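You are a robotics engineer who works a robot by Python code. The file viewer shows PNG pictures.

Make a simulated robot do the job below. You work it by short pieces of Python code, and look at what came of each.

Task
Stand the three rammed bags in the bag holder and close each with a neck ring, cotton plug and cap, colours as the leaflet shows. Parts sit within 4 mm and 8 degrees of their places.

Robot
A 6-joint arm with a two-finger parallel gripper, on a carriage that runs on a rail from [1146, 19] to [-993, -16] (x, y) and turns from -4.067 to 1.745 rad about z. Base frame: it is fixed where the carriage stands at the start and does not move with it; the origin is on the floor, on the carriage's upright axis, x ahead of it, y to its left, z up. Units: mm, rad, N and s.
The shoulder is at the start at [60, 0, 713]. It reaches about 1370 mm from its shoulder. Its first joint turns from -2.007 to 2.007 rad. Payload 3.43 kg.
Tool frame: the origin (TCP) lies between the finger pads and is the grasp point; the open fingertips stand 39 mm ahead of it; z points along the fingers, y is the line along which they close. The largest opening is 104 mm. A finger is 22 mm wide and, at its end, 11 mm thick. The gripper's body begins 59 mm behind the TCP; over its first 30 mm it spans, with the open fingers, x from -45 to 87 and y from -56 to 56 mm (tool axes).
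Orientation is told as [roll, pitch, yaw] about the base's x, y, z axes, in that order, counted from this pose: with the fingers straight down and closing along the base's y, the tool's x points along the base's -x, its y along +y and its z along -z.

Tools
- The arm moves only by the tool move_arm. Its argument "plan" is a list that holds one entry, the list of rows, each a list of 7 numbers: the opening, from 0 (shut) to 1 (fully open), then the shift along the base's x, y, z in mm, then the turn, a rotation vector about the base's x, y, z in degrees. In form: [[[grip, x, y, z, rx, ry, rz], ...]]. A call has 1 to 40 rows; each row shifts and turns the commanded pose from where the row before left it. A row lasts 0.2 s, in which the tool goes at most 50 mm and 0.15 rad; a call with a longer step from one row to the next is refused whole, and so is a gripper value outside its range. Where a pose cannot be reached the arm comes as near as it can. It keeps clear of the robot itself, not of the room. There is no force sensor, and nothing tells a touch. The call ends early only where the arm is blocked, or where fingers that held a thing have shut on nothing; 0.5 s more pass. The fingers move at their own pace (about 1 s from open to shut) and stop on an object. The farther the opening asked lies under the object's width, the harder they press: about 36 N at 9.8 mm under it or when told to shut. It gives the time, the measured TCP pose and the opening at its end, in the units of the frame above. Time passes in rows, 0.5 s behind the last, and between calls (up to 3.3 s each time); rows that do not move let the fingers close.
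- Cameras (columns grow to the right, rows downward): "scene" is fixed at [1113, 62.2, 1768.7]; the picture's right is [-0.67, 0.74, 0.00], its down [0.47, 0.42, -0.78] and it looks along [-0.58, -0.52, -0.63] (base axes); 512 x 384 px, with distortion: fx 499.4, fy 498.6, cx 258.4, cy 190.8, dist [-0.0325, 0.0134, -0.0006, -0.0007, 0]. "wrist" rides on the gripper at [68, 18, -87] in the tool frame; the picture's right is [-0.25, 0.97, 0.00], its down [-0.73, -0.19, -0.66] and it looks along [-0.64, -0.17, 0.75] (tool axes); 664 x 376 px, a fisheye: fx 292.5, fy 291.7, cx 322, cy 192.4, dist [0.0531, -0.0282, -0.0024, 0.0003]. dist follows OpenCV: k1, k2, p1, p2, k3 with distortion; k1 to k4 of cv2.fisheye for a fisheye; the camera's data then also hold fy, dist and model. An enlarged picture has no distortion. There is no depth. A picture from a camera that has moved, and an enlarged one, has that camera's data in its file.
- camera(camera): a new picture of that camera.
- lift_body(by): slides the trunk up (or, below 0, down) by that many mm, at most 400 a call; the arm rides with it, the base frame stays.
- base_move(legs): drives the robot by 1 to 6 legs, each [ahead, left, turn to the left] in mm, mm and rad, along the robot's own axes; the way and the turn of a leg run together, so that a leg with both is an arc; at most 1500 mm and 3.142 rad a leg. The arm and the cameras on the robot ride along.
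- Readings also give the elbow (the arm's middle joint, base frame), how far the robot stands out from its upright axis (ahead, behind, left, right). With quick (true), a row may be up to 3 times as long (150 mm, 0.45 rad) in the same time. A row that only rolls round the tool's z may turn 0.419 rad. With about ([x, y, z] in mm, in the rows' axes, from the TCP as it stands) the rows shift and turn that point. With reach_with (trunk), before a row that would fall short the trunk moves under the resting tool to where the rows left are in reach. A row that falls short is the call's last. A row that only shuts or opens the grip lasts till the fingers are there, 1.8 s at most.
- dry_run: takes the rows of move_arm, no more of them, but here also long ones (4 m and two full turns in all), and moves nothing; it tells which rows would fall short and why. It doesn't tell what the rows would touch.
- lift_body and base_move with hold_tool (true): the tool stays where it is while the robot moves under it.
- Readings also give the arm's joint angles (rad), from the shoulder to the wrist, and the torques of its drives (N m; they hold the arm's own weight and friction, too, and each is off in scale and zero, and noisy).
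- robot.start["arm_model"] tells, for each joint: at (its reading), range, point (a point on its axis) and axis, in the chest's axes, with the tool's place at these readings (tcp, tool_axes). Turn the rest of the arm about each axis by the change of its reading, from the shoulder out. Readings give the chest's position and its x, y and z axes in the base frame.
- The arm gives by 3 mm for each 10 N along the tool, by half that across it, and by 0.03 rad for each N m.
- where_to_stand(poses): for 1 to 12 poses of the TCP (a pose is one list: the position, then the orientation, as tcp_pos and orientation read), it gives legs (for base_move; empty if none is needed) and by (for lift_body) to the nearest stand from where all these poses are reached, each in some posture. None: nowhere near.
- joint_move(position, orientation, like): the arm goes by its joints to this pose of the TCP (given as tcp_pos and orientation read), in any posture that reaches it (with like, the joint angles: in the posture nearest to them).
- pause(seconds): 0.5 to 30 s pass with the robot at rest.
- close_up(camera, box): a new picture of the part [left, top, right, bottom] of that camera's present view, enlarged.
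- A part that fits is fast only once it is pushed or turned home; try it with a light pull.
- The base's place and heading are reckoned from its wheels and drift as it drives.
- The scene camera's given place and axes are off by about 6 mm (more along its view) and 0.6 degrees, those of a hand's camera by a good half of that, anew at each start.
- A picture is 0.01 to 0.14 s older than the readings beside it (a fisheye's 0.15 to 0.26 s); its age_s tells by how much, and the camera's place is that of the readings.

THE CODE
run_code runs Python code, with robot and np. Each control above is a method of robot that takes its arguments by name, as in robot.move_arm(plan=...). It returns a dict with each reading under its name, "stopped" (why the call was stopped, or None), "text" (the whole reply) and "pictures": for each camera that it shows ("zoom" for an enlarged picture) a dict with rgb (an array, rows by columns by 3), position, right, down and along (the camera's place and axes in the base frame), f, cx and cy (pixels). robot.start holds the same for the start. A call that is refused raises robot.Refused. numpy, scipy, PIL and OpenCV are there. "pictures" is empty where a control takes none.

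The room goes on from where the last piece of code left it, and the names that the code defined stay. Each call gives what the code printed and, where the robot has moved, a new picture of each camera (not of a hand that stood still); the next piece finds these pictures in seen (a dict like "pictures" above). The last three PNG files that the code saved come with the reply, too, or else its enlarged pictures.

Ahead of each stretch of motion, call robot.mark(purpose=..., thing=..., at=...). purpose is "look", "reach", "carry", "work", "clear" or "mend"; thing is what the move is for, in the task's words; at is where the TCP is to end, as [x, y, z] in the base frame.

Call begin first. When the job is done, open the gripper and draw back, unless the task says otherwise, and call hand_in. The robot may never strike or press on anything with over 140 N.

Request:
begin()

```text
The code runs in /workdir/runs/start0.
clock: 0.0
tcp_pos: [988.0, -46.7, 1131.3]
orientation: [0.001, -0.001, 0.001]
gripper_width: 103.9
joint angles: [0.051, 0.719, 0.0, 0.635, 0.0, 1.787, -0.051]
joint torques: [-3.56, -58.13, -0.75, -13.28, 0.11, 0.75, -0.95]
elbow: [549.3, -25.2, 1200.2]
trunk travel left (down, up): [-328.0, 662.0]
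robot x, y, heading: [-1.2, -0.6, -0.001]
stands out: [1378.0, 1226.0, 458.0, 247.0]
chest position: [-0.1, -0.9, 714.0]
chest axes: [[1.0, 0.0, 0.0], [0.0, 1.0, 0.0], [0.0, 0.0, 1.0]]
at 0 s; pictures: scene, wrist
```

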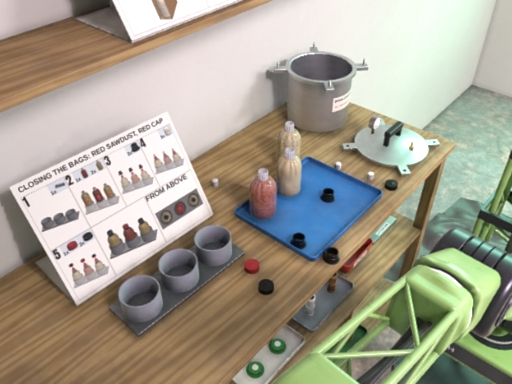

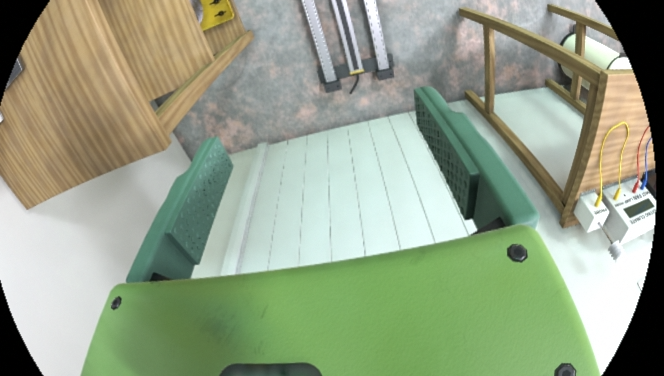

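```python
import json, cv2
from PIL import Image
print({k:v for k,v in robot.start.items() if k not in ('pictures',)})
for k,p in robot.start['pictures'].items():
    print(k,{a:b for a,b in p.items() if a!='rgb'})
r=robot.close_up(camera='scene',box=[0,105,225,310])
print(r['text']); print({a:(b if a!='rgb' else b.shape) for a,b in r['pictures']['zoom'].items()})
r2=robot.close_up(camera='scene',box=[200,110,420,310])
```

```text
{'stopped': None, 'text': 'clock: 0.0\ntcp_pos: [988.0, -46.7, 1131.3]\norientation: [0.001, -0.001, 0.001]\ngripper_width: 103.9\njoint angles: [0.051, 0.719, 0.0, 0.635, 0.0, 1.787, -0.051]\njoint torques: [-3.56, -58.13, -0.75, -13.28, 0.11, 0.75, -0.95]\nelbow: [549.3, -25.2, 1200.2]\ntrunk travel left (down, up): [-328.0, 662.0]\nrobot x, y, heading: [-1.2, -0.6, -0.001]\nstands out: [1378.0, 1226.0, 458.0, 247.0]\nchest position: [-0.1, -0.9, 714.0]\nchest axes: [[1.0, 0.0, 0.0], [0.0, 1.0, 0.0], [0.0, 0.0, 1.0]]', 'clock': 0.0, 'tcp_pos': [988.0, -46.7, 1131.3], 'orientation': [0.001, -0.001, 0.001], 'gripper_width': 103.9, 'joint angles': [0.051, 0.719, 0.0, 0.635, 0.0, 1.787, -0.051], 'joint torques': [-3.56, -58.13, -0.75, -13.28, 0.11, 0.75, -0.95], 'elbow': [549.3, -25.2, 1200.2], 'trunk travel left (down, up)': [-328.0, 662.0], 'robot x, y, heading': [-1.2, -0.6, -0.001], 'stands out': [1378.0, 1226.0, 458.0, 247.0], 'chest position': [-0.1, -0.9, 714.0], 'chest axes': [[1.0, 0.0, 0.0], [0.0, 1.0, 0.0], [0.0, 0.0, 1.0]], 'arm_model': {'at': [0.05009, 0.7189, 0.0, 0.636, 0.00017, 1.78652, -0.05027], 'range': [[-1.95477, 1.95477], [-0.31416, 2.70526], [0.0, 0.0], [0.03491, 2.56563], [-2.86234, 2.86234], [-2.00713, 2.00713], [-3.00197, 3.00197]], 'point': [[60.0, 0.0, -100.0], [60.0, 0.0, 0.0], [196.1, -6.8, 155.8], [548.7, -24.5, 488.7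], [682.4, -31.2, 565.6], [987.5, -46.5, 632.6], [987.5, -46.4, 562.6]], 'axis': [[0.0, 0.0, -1.0], [0.05, 0.9987, 0.0], [0.0, 0.0, 0.0], [0.05, 0.9987, 0.0], [0.9756, -0.0489, 0.2142], [0.05, 0.9988, 0.0002], [0.0001, 0.0002, -1.0]], 'slides': [False, False, False, False, False, False, False], 'tcp': [987.6, -46.4, 418.1], 'tool_axes': [[-1.0, -0.0003, -0.0001], [-0.0003, 1.0, 0.0002], [0.0001, 0.0002, -1.0]]}}
scene {'position': array([1113. ,   62.2, 1768.7]), 'right': array([-0.6695,  0.7428,  0.    ]), 'down': array([ 0.4682,  0.422 , -0.7763]), 'along': array([-0.5767, -0.5197, -0.6303]), 'f': 499.4, 'cx': 258.4, 'cy': 190.8, 'fy': 498.6, 'dist': array([-0.0325,  0.0134, -0.0006, -0.0007,  0.    ]), 'model': 'radial', 'age_s': 0.119}
wrist {'position': array([ 920.8,  -29.8, 1218.4]), 'right': array([2.522e-01, 9.677e-01, 3.000e-04]), 'down': array([ 0.7292, -0.1902,  0.6573]), 'along': array([ 0.6361, -0.1655, -0.7536]), 'f': 292.5, 'cx': 322.0, 'cy': 192.4, 'fy': 291.7, 'dist': array([ 0.0531, -0.0282, -0.0024,  0.0003]), 'model': 'fisheye', 'age_s': 0.176}
1.85 times; it has an f, cx and cy of its own
{'position': array([1113. ,   62.2, 1768.7]), 'right': array([-0.6695,  0.7428,  0.    ]), 'down': array([ 0.4682,  0.422 , -0.7763]), 'along': array([-0.5767, -0.5197, -0.6303]), 'f': 926.2, 'cx': 489.8, 'cy': 160.4, 'age_s': 0.119, 'rgb': (384, 512, 3)}
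at 0 s; pictures: 002_zoom.png, 003_zoom.png
```

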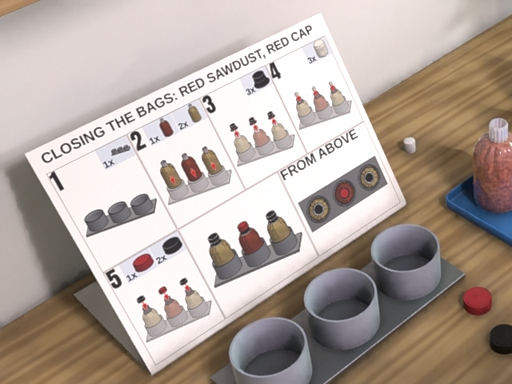

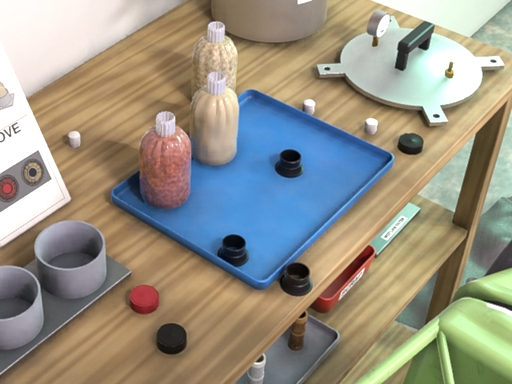

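```python
def zoom(box,cam='scene',name=None,scale=2):
    r=robot.close_up(camera=cam,box=[int(b) for b in box])
    p=r['pictures']['zoom']
    if name:
        im=Image.fromarray(p['rgb'])
        im=im.resize((im.width*scale,im.height*scale),Image.LANCZOS)
        im.save(name)
    return p
zA=zoom([40,145,140,220],name='a.png')
zB=zoom([105,120,205,195],name='b.png')
zC=zoom([90,180,210,270],name='c.png')
```

```text
at 0 s; pictures: a.png, b.png, c.png
```

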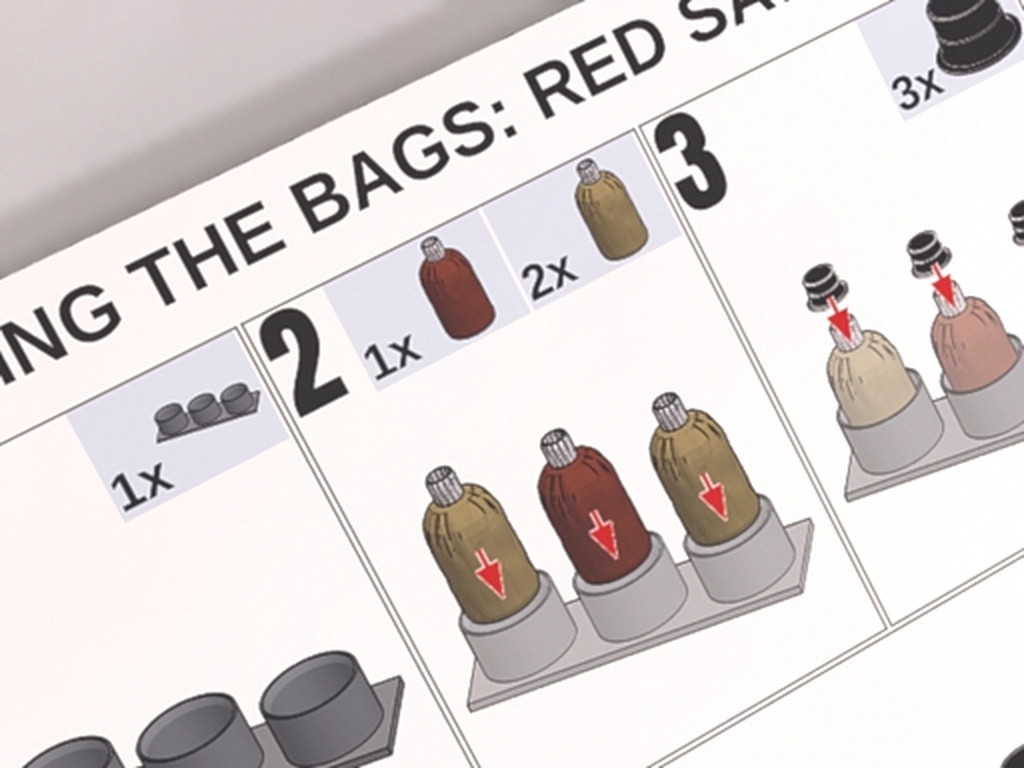

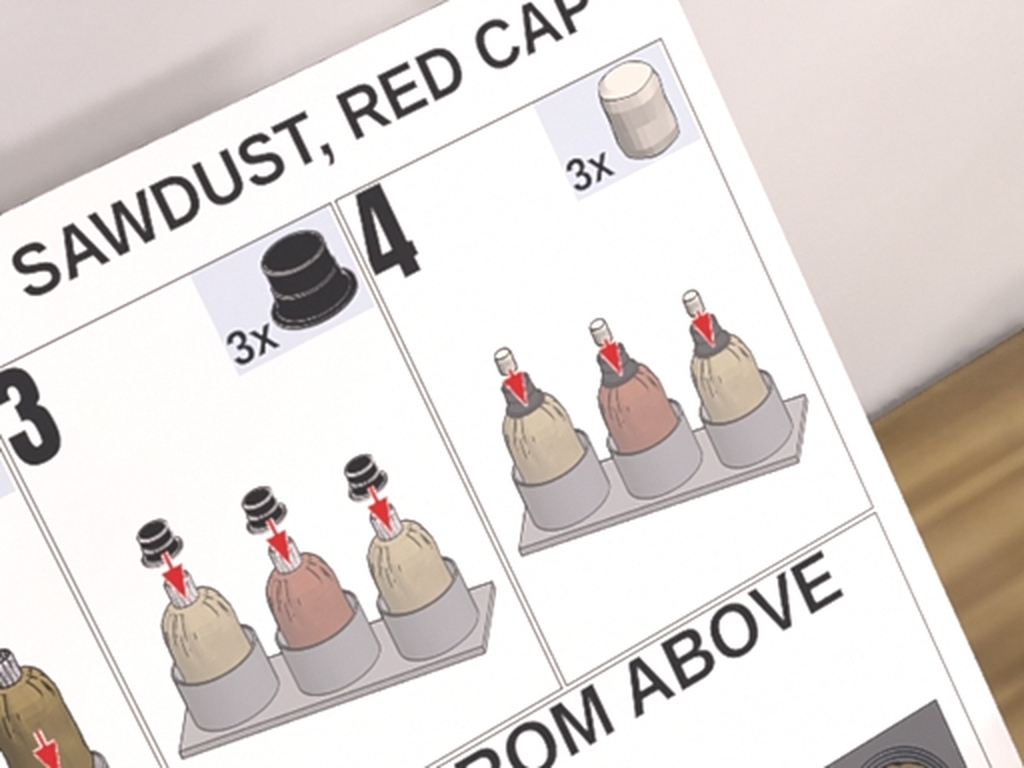

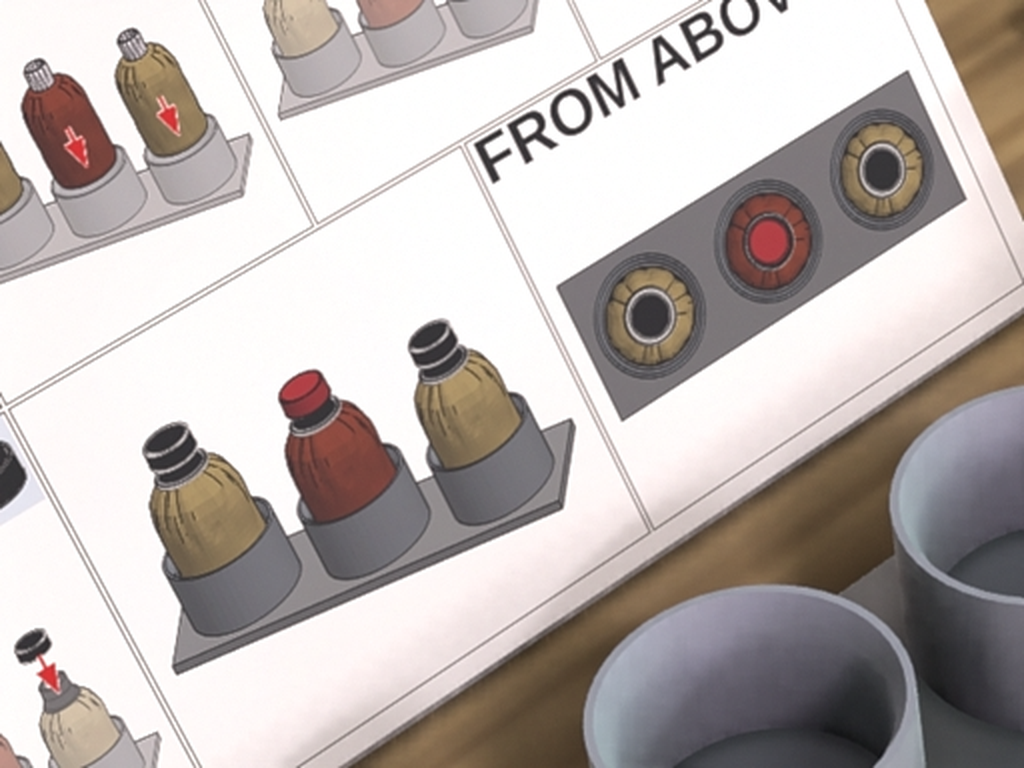

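```python
zD=zoom([40,225,140,300],name='a.png')
zE=zoom([215,115,355,220],name='b.png')
zF=zoom([100,220,260,340],name='c.png')
```

```text
at 0 s; pictures: a.png, b.png, c.png
```

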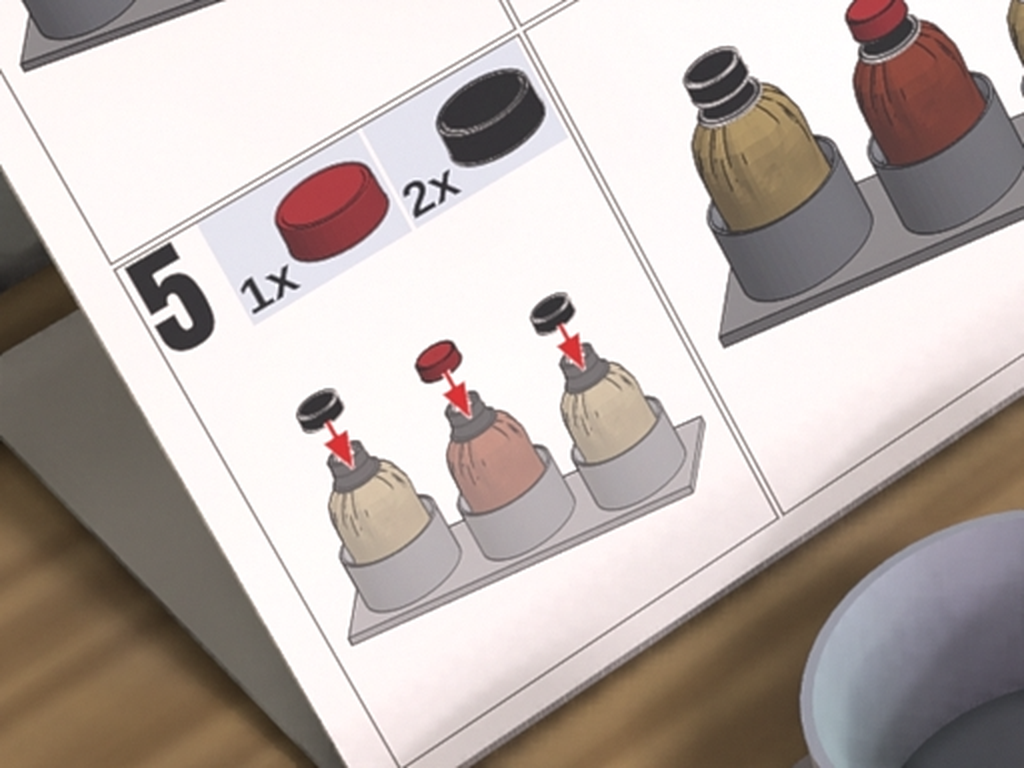

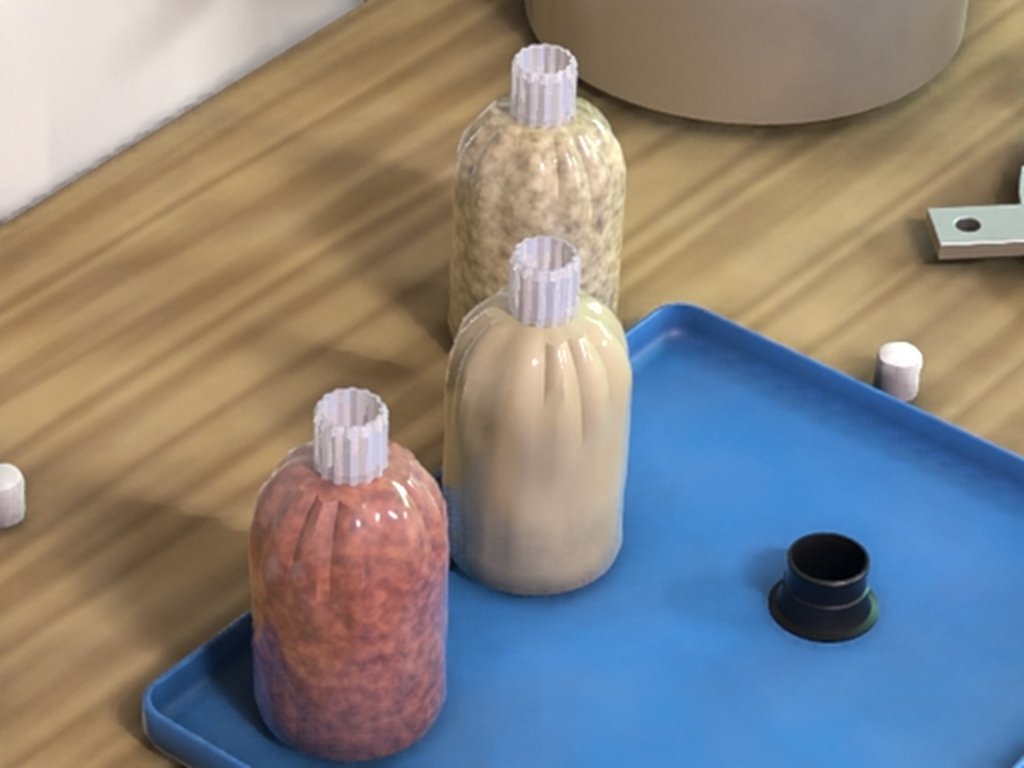

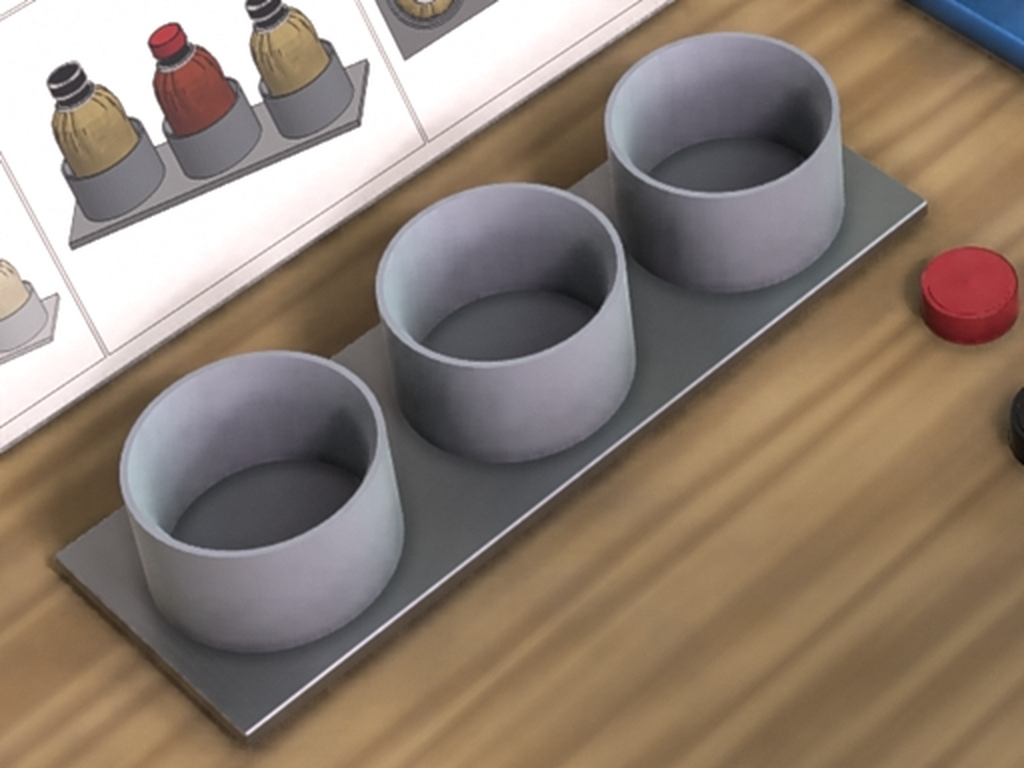

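```python
zG=zoom([235,225,345,305],name='a.png')
zH=zoom([315,145,405,212],name='b.png')
zI=zoom([60,0,260,110],name='c.png')
```

```text
at 0 s; pictures: a.png, b.png, c.png
```

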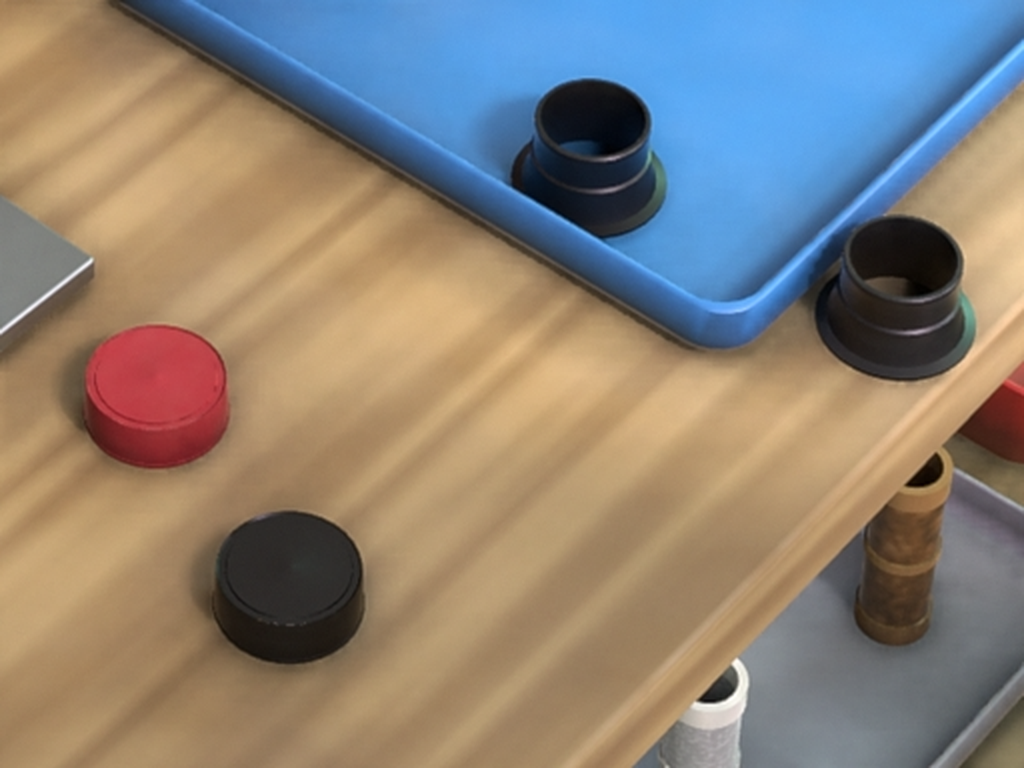

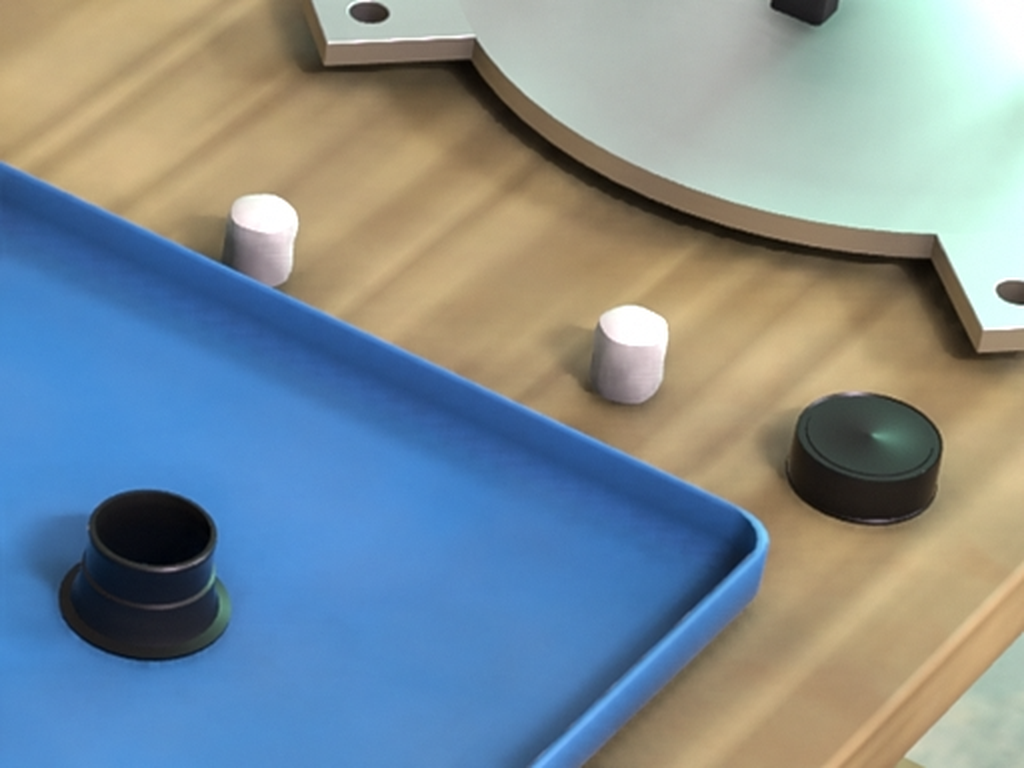

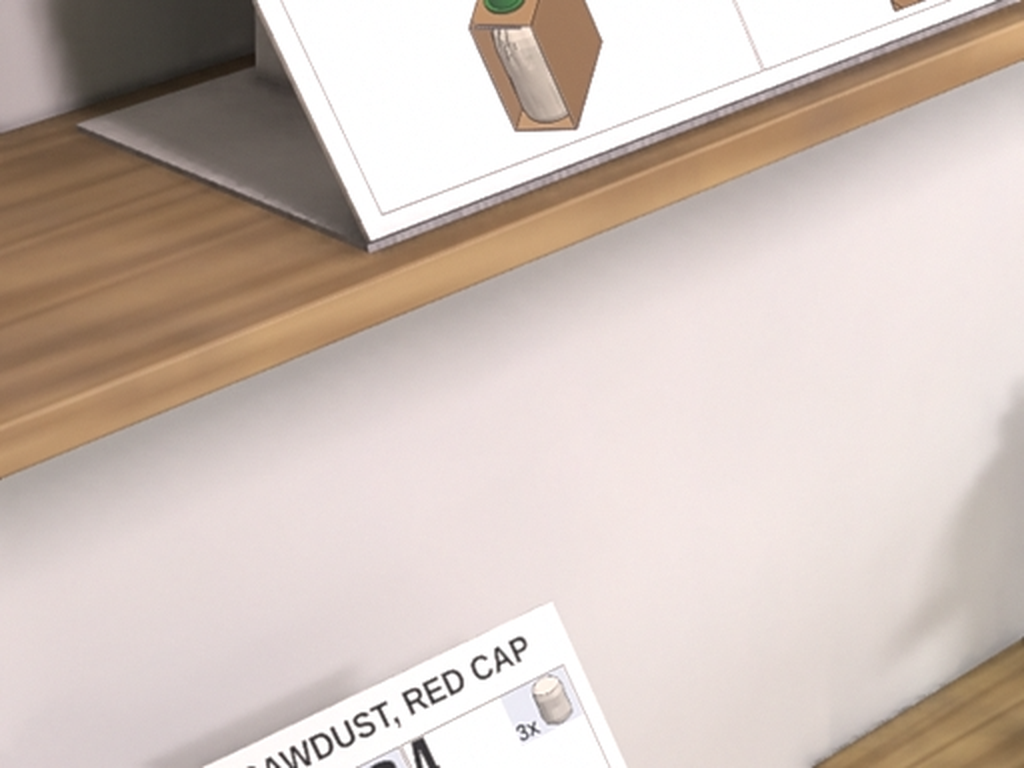

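```python
def ray(p,u,v):
    fx=p['f']; fy=p.get('fy',fx)
    K=np.array([[fx,0,p['cx']],[0,fy,p['cy']],[0,0,1.]])
    pt=np.array([[[u,v]]],float)
    if p.get('model')=='fisheye':
        xd=(u-p['cx'])/fx; yd=(v-p['cy'])/fy
        rd=np.hypot(xd,yd); k=p['dist']; th=rd
        for i in range(30):
            f=th*(1+k[0]*th**2+k[1]*th**4+k[2]*th**6+k[3]*th**8)-rd
            df=1+3*k[0]*th**2+5*k[1]*th**4+7*k[2]*th**6+9*k[3]*th**8
            th-=f/df
        s=np.sin(th)/max(rd,1e-9)
        d=np.array([xd*s,yd*s,np.cos(th)])
    elif p.get('model')=='radial':
        x,y=cv2.undistortPoints(pt,K,np.array(p['dist']))[0,0]; d=np.array([x,y,1])
    else:
        d=np.array([(u-p['cx'])/fx,(v-p['cy'])/fy,1])
    d=d[0]*np.array(p['right'])+d[1]*np.array(p['down'])+d[2]*np.array(p['along'])
    return np.array(p['position'],float),d/np.linalg.norm(d)
def proj(p,X):
    X=np.atleast_2d(np.array(X,float))-np.array(p['position'])
    x=X@np.array(p['right']); y=X@np.array(p['down']); z=X@np.array(p['along'])
    fx=p['f']; fy=p.get('fy',fx)
    if p.get('model')=='fisheye':
        r=np.hypot(x,y); th=np.arctan2(r,z); k=p['dist']
        td=th*(1+k[0]*th**2+k[1]*th**4+k[2]*th**6+k[3]*th**8)
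        a=x/r*td; b=y/r*td
    elif p.get('model')=='radial':
        a=x/z;b=y/z;k=p['dist'];r2=a*a+b*b
        c=1+k[0]*r2+k[1]*r2**2+k[4]*r2**3
        a,b=a*c+2*k[2]*a*b+k[3]*(r2+2*a*a), b*c+k[2]*(r2+2*b*b)+2*k[3]*a*b
    else: a=x/z;b=y/z
    return np.stack([a*fx+p['cx'],b*fy+p['cy']],1)
def onz(p,u,v,z):
    o,d=ray(p,u,v); return o+d*(z-o[2])/d[2]
def tri(rays):
    A=np.zeros((3,3));b=np.zeros(3)
    for o,d in rays:
        M=np.eye(3)-np.outer(d,d);A+=M;b+=M@o
    X=np.linalg.solve(A,b)
    return X,[np.linalg.norm(np.cross(X-o,d)) for o,d in rays]
np.set_printoptions(precision=2,suppress=True)
S0=robot.start['pictures']['scene']; W0=robot.start['pictures']['wrist']
w1=zoom([0,20,120,220],cam='wrist',name='a.png')
print({a:(b if a!='rgb' else b.shape) for a,b in w1.items()})
Image.fromarray(W0['rgb']).resize((1328,752),Image.LANCZOS).save('b.png')
Image.fromarray(S0['rgb']).resize((1024,768),Image.LANCZOS).save('c.png')
```

```text
{'position': array([ 920.8,  -29.8, 1218.4]), 'right': array([0.25, 0.97, 0.  ]), 'down': array([ 0.73, -0.19,  0.66]), 'along': array([ 0.64, -0.17, -0.75]), 'f': 287.9, 'cx': 617.4, 'cy': 617.4, 'age_s': 0.176, 'rgb': (664, 664, 3)}
at 0 s; pictures: a.png, b.png, c.png
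```

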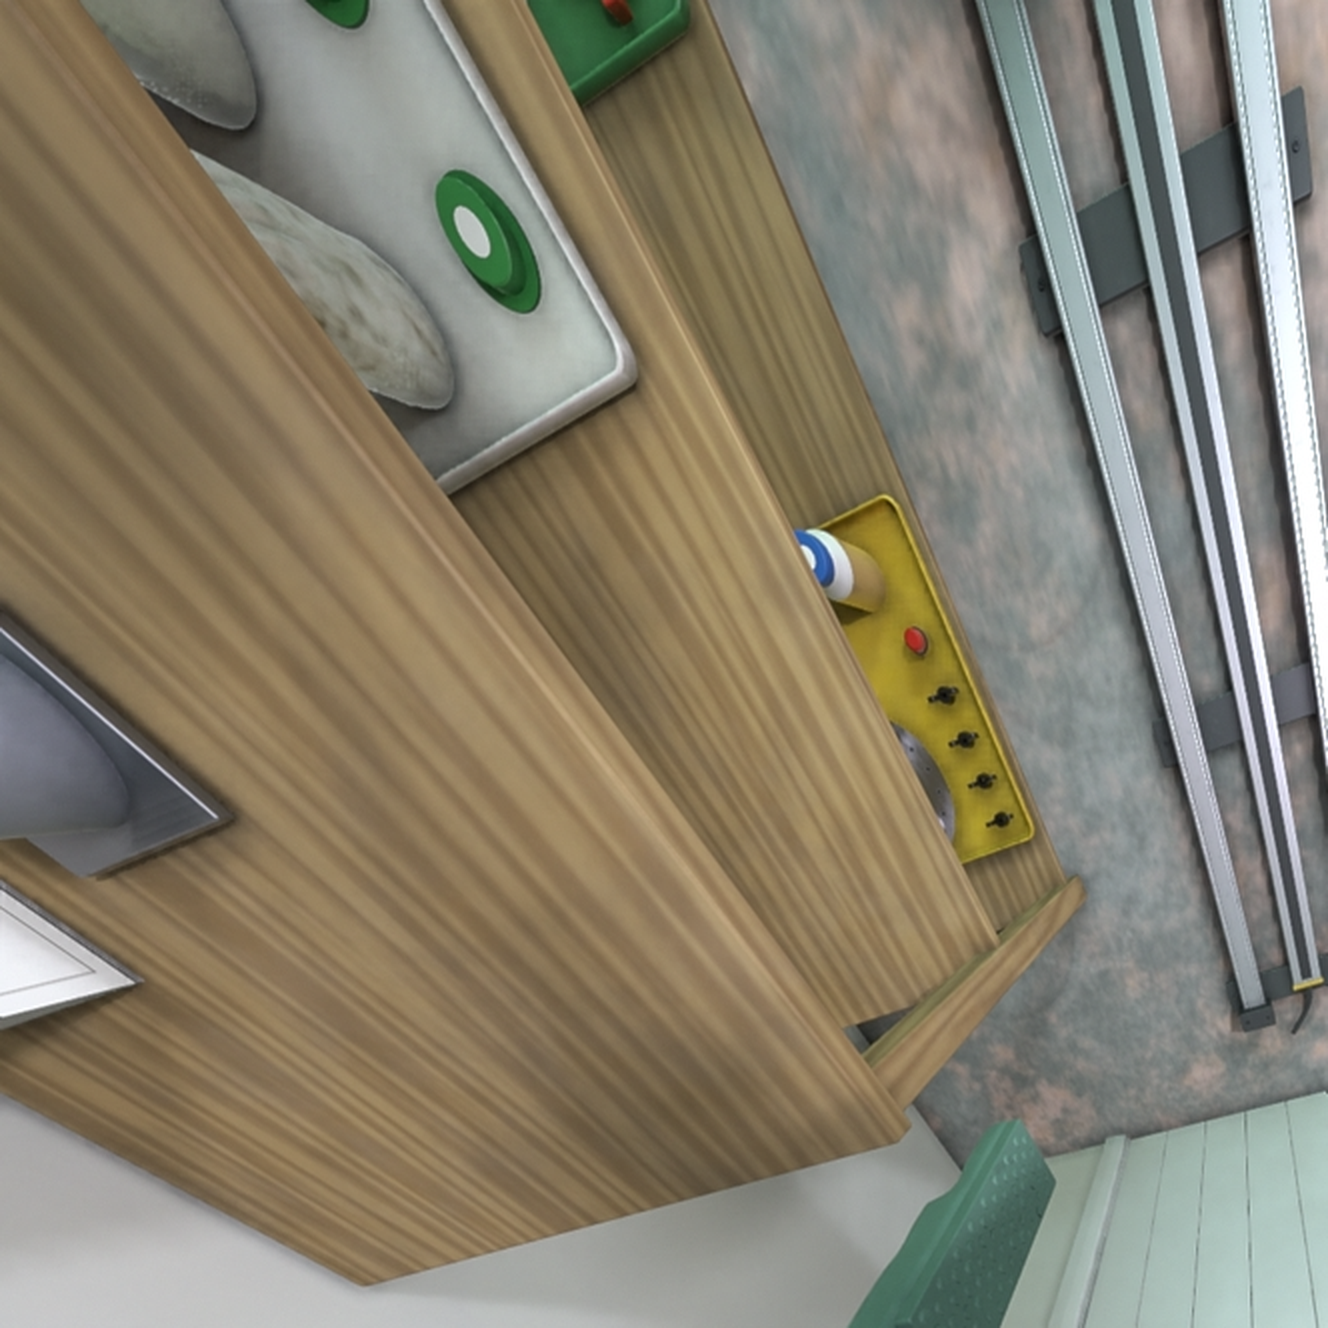

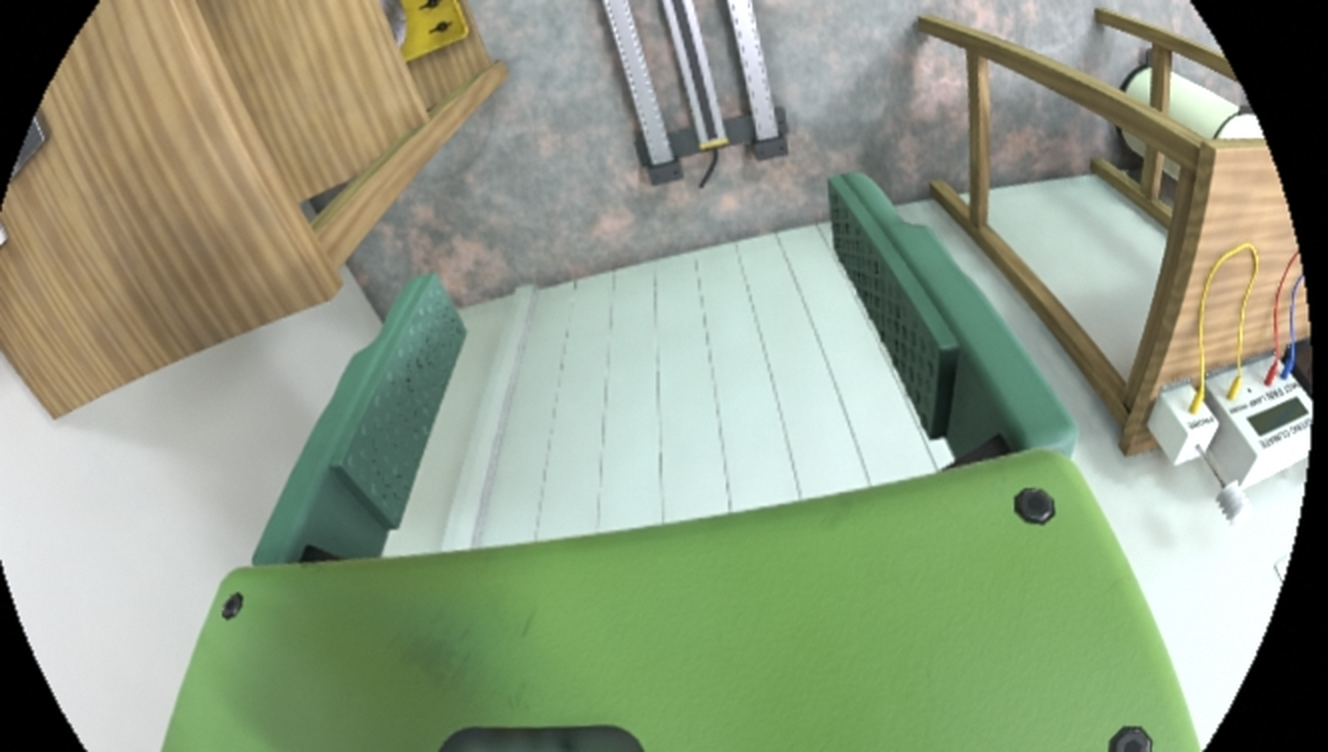

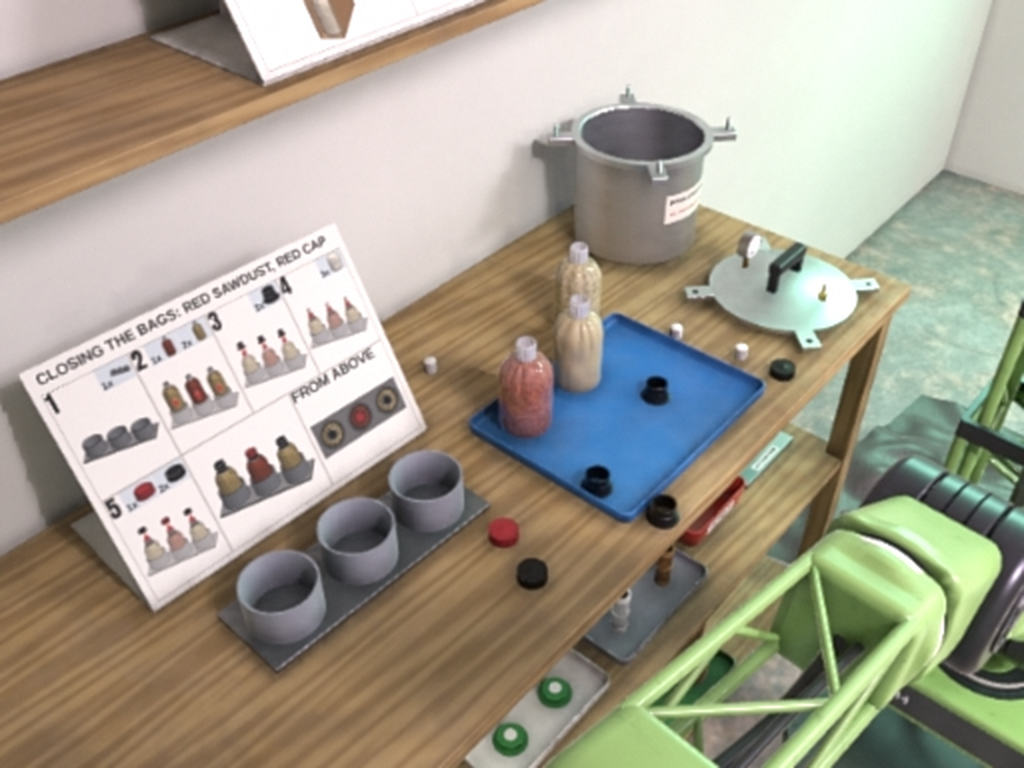

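```python
def px(u,v,s=2): return ((u+.5)/s-.5,(v+.5)/s-.5)
print(tri([ray(zF,*px(248,733)),ray(w1,*px(222,818))]))
print(tri([ray(zF,*px(55,556)),ray(w1,*px(85,876))]))
print(tri([ray(S0,*px(154,608)),ray(w1,*px(137,981))]))
```

```text
(array([ 814.07, -561.39,  841.94]), [np.float64(3.7577105005537996), np.float64(3.7577105005537064)])
(array([ 812.98, -675.16,  839.96]), [np.float64(2.829957923751841), np.float64(2.8299579237519747)])
(array([ 855.96, -740.63,  834.66]), [np.float64(3.540350138533211), np.float64(3.5403501385331455)])
at 0 s; pictures: none, as the robot has not moved
```

```python
ZT=833
def vert(p,top,base_xy):
    o,d=ray(p,*top)
    t=((np.array(base_xy[:2])-o[:2])@d[:2])/(d[:2]@d[:2]); return o+t*d
def wid(p,a,b,X):
    o,d1=ray(p,*a);o,d2=ray(p,*b);return np.linalg.norm(X-o)*np.linalg.norm(d1-d2)
for n,p,uv,z in [('hold c1',zF,(248,733),841),('hold c2',zF,(55,556),841),('hold c3',zF,(927,203),841),
  ('bench corner',S0,(910,290),ZT),('bench edge',S0,(470,750),ZT),('bench back',S0,(0,555),ZT),('bench back2',S0,(560,212),ZT),
  ('leaf L',S0,(154,608),ZT),('leaf R',S0,(425,428),ZT),
  ('tray1',S0,(468,424),ZT+15),('tray2',S0,(625,515),ZT+15),('tray3',S0,(766,383),ZT+15),('tray4',S0,(616,312),ZT+15),
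  ('pot front',S0,(640,265),ZT),('lid c',S0,(783,290),ZT+15),('lid ear',S0,(688,292),ZT+15),('lid ear2',S0,(812,346),ZT+15)]:
    print(n,onz(p,*px(*uv),z))
def circ(c,r,n=72):
    a=np.linspace(0,2*np.pi,n,endpoint=False)
    return np.stack([c[0]+r*np.cos(a),c[1]+r*np.sin(a),np.full(n,c[2])],1)
def overlay(p,circs,name,s=2,crop=None):
    im=cv2.resize(p['rgb'],None,fx=s,fy=s,interpolation=cv2.INTER_CUBIC)
    for c,r in circs:
        q=(proj(p,circ(c,r))+.5)*s-.5
        for u,v in q:
            if abs(u)<1e4 and abs(v)<1e4: cv2.circle(im,(int(round(u*16)),int(round(v*16))),14,(0,255,0),-1,cv2.LINE_AA,4)
    if crop: im=im[crop[1]:crop[3],crop[0]:crop[2]]
    Image.fromarray(im).save(name)
from scipy.optimize import least_squares
def fitcirc(p,pts,z,s=2):
    P=np.array([onz(p,*px(u,v,s),z) for u,v in pts])[:,:2]
    f=lambda q: np.linalg.norm(P-q[:2],axis=1)-q[2]
    o=least_squares(f,[*P.mean(0),20]); return o.x,o.fun
print('cup1 base',fitcirc(zF,[(160,610),(275,652),(400,555),(210,643),(350,625)],841))
for z in (890,900,905,910): print('cup1 rim',z,fitcirc(zF,[(121,470),(270,351),(388,435),(230,558),(340,520),(170,385)],z))
print('red base',fitcirc(zE,[(256,700),(350,760),(443,700),(295,748),(410,745)],ZT+6))
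print('redcap base',fitcirc(zG,[(86,420),(158,467),(230,410),(110,455),(205,453)],ZT))
for z in (848,851,854): print('redcap top',z,fitcirc(zG,[(86,378),(157,324),(227,375),(157,428)],z))
print('ring base',fitcirc(zG,[(816,315),(895,380),(976,322),(840,362),(950,365)],ZT))
for z in (860,865,870): print('ring top',z,fitcirc(zG,[(842,258),(902,214),(963,258),(902,304)],z))
print('plug base',fitcirc(zH,[(592,380),(627,403),(662,380),(627,355)],ZT))
for z in (855,860,865): print('plug top',z,fitcirc(zH,[(598,327),(633,305),(668,327),(633,349)],z))
for z in (990,1000,1010): print('red neck',z,fitcirc(zE,[(314,410),(351,388),(388,410),(351,431)],z))
```

```text
hold c1 [ 809.83 -563.17  841.  ]
hold c2 [ 810.34 -675.25  841.  ]
hold c3 [ 471.75 -561.81  841.  ]
bench corner [-370.07 -382.14  833.  ]
bench edge [ 734.56 -343.95  833.  ]
bench back [ 935.5  -955.83  833.  ]
bench back2 [-175.15 -990.34  833.  ]
leaf L [ 851.86 -743.54  833.  ]
leaf R [ 420.04 -737.06  833.  ]
tray1 [ 385.28 -685.88  848.  ]
tray2 [ 377.21 -418.49  848.  ]
tray3 [  28.38 -424.95  848.  ]
tray4 [  32.18 -698.93  848.  ]
pot front [-126.46 -767.4   833.  ]
lid c [-203.77 -532.28  848.  ]
lid ear [ -93.   -645.87  848.  ]
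lid ear2 [ -97.81 -419.59  848.  ]
cup1 base (array([ 754.55, -618.1 ,   45.07]), array([ 0.6 ,  0.11, -0.39, -1.02,  0.7 ]))
cup1 rim 890 (array([ 752.3 , -622.59,   46.51]), array([-0.38, -0.24, -0.01,  0.14, -0.  ,  0.49]))
cup1 rim 900 (array([ 756.41, -614.79,   45.98]), array([-0.37, -0.24, -0.01,  0.14, -0.  ,  0.49]))
cup1 rim 905 (array([ 758.46, -610.9 ,   45.71]), array([-0.37, -0.24, -0.01,  0.14, -0.  ,  0.48]))
cup1 rim 910 (array([ 760.51, -607.  ,   45.45]), array([-0.37, -0.24, -0.01,  0.14, -0.  ,  0.48]))
red base (array([ 318.83, -636.89,   36.13]), array([-0.02,  0.12,  0.06, -0.01, -0.14]))
redcap base (array([ 495.68, -515.93,   19.47]), array([-0.12, -0.06,  0.08,  0.2 , -0.1 ]))
redcap top 848 (array([ 496.12, -515.69,   18.73]), array([ 0.09, -0.09,  0.09, -0.09]))
redcap top 851 (array([ 498.13, -513.8 ,   18.66]), array([ 0.09, -0.09,  0.09, -0.09]))
redcap top 854 (array([ 500.14, -511.92,   18.6 ]), array([ 0.09, -0.09,  0.09, -0.09]))
ring base (array([ 335.56, -388.27,   21.87]), array([-0.47,  0.11,  0.5 ,  0.64, -0.78]))
ring top 860 (array([ 337.81, -386.97,   16.63]), array([-0.27,  0.27, -0.26,  0.26]))
ring top 865 (array([ 342.07, -384.5 ,   16.54]), array([-0.26,  0.27, -0.26,  0.26]))
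ring top 870 (array([ 346.34, -382.03,   16.45]), array([-0.26,  0.26, -0.26,  0.26]))
plug base (array([ -19.66, -495.79,   10.17]), array([-0.66,  0.7 , -0.66,  0.62]))
plug top 855 (array([ -13.74, -493.71,    9.65]), array([-0.27,  0.27, -0.27,  0.27]))
plug top 860 (array([  -7.57, -490.67,    9.6 ]), array([-0.27,  0.27, -0.27,  0.27]))
plug top 865 (array([  -1.41, -487.63,    9.54]), array([-0.27,  0.27, -0.27,  0.27]))
red neck 990 (array([ 331.39, -626.07,   13.  ]), array([ 0.2 , -0.2 ,  0.2 , -0.21]))
red neck 1000 (array([ 341.43, -617.23,   12.84]), array([ 0.2 , -0.19,  0.2 , -0.21]))
red neck 1010 (array([ 351.47, -608.39,   12.67]), array([ 0.2 , -0.19,  0.2 , -0.2 ]))
at 0 s; pictures: none, as the robot has not moved
```

```python
from scipy.spatial.transform import Rotation as Rot
R0=np.diag([-1.,1,-1])
def toolR(o): return Rot.from_euler('xyz',o).as_matrix()@R0
def ony(p,u,v,y):
    o,d=ray(p,u,v); return o+d*(y-o[1])/d[1]
print('shelf back',ony(S0,*px(0,70),-965),ony(S0,*px(220,12),-975))
zs=ony(S0,*px(0,70),-965)[2]
print('shelf front',onz(S0,*px(0,203),zs),onz(S0,*px(520,0),zs))
print('leaf top',[ (lambda o,d:o+d*(x-o[0])/d[0])(*ray(S0,*px(*uv))) for x,uv in [(852,(20,375)),(420,(335,224))]])
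fL=zoom([120,125,260,290],cam='wrist',name='a.png')
fR=zoom([400,75,545,240],cam='wrist',name='b.png')
for p in (fL,fR): print(p['f'],p['cx'],p['cy'],p['rgb'].shape)
```

```text
shelf back [ 743.24 -965.   1388.52] [ 477.54 -975.   1375.96]
shelf front [ 870.85 -701.01 1388.52] [ 243.44 -717.1  1388.52]
leaf top [array([ 852.  , -892.84, 1101.8 ]), array([ 420.  , -884.76, 1104.02])]
972.0 845.1 267.4 (664, 664, 3)
916.9 -248.4 480.3 (664, 664, 3)
at 0 s; pictures: a.png, b.png
```

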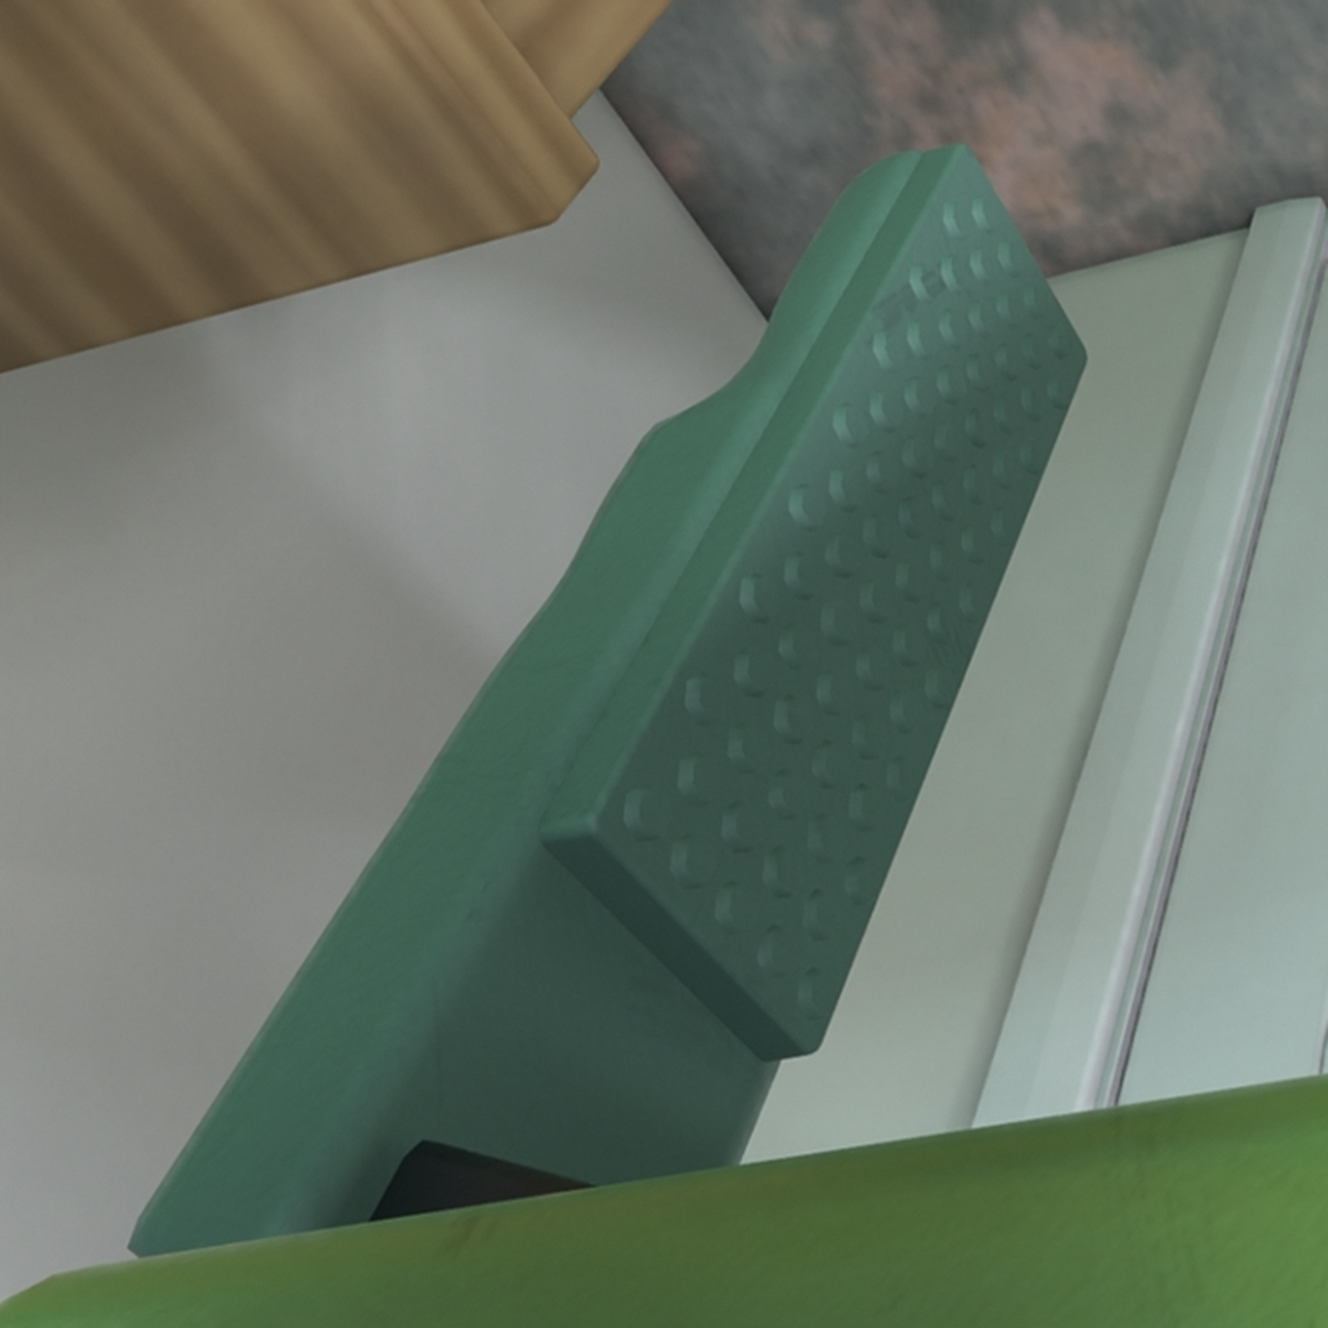

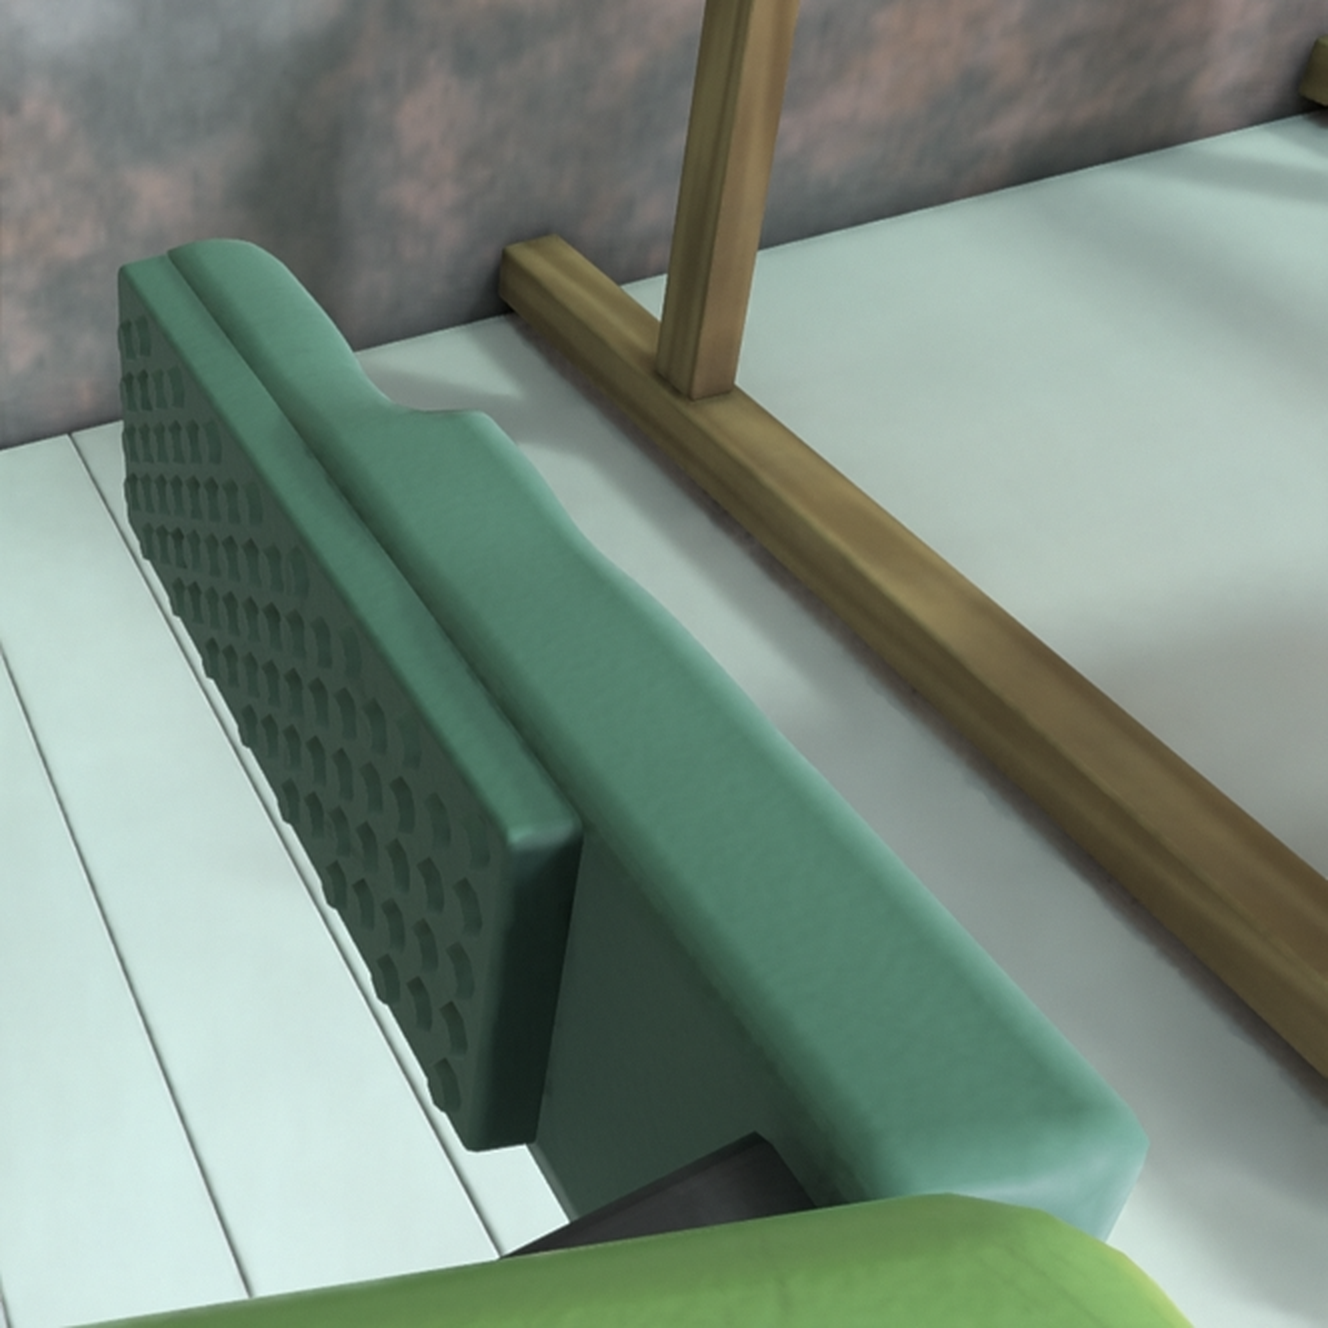

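```python
T0=np.array(robot.start['tcp_pos']); Rt0=toolR(robot.start['orientation'])
def camR(p): return np.stack([p['right'],p['down'],p['along']],1)
print('cam in tool',Rt0.T@(W0['position']-T0)); print(np.array2string(Rt0.T@camR(W0),precision=4))
padL=[(965,144),(1089,355),(820,1052),(598,832)]
padR=[(119,267),(128,535),(468,1150),(506,850)]
for p,pts,y in ((fL,padL,-52),(fR,padR,52)):
    for uv in pts:
        o,d=ray(p,*px(*uv)); o=Rt0.T@(o-T0); d=Rt0.T@d
        print(o+d*(y-o[1])/d[1])
```

```text
cam in tool [ 67.1   17.05 -87.15]
[[-0.2532 -0.7297 -0.6352]
 [ 0.9674 -0.1903 -0.1669]
 [ 0.0009 -0.6568  0.7541]]
[ 11.57 -52.    37.77]
[ -8.19 -52.    38.24]
[ -8.85 -52.   -25.7 ]
[ 10.69 -52.   -26.16]
[-0.43 52.   65.41]
[-26.21  52.    66.2 ]
[-24.38  52.   -12.66]
[ -1.16  52.   -12.81]
at 0 s; pictures: none, as the robot has not moved
```

```python
cN=Rt0.T@(W0['position']-T0); RN=Rt0.T@camR(W0)
U,_,Vt=np.linalg.svd(RN); RN=U@Vt
def res(q):
    c=cN+q[:3]; Rc=Rot.from_rotvec(np.radians(q[3:6])).as_matrix()@RN
    w,zt,zb,h=q[6:10]
    out=[]
    for p,pts,s in ((fL,padL,-1),(fR,padR,1)):
        X=np.array([[w,s*h,zt],[-w,s*h,zt],[-w,s*h,zb],[w,s*h,zb]])
        Y=(X-c)@Rc
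        uv=Y[:,:2]/Y[:,2:]*p['f']+[p['cx'],p['cy']]
        out+=list(((uv-np.array([px(*a) for a in pts]))/1.5).ravel())
    out+=list(q[:3]/3)+list(q[3:6]/0.3)+[(zt-39)/0.5,(h-52)/0.3]
    return np.array(out)
o=least_squares(res,[0,0,0,0,0,0,11,39,-25,52]); print(o.x,o.fun)
print(np.sqrt(np.diag(np.linalg.inv(o.jac.T@o.jac))))
print(cN+o.x[:3])
```

```text
[  3.35   3.85  -5.88  -0.19  -0.41  -0.07  10.42  39.16 -28.51  51.79] [ 0.21  0.65 -0.42  1.09 -0.15  0.73  0.13 -1.73 -0.06  1.73  0.18 -3.28
 -0.24  1.7   0.28 -0.68  1.12  1.28 -1.96 -0.64 -1.35 -0.22  0.33 -0.7 ]
[0.47 0.36 0.95 0.11 0.15 0.12 0.1  0.49 0.67 0.29]
[ 70.45  20.91 -93.03]
at 0 s; pictures: none, as the robot has not moved
```

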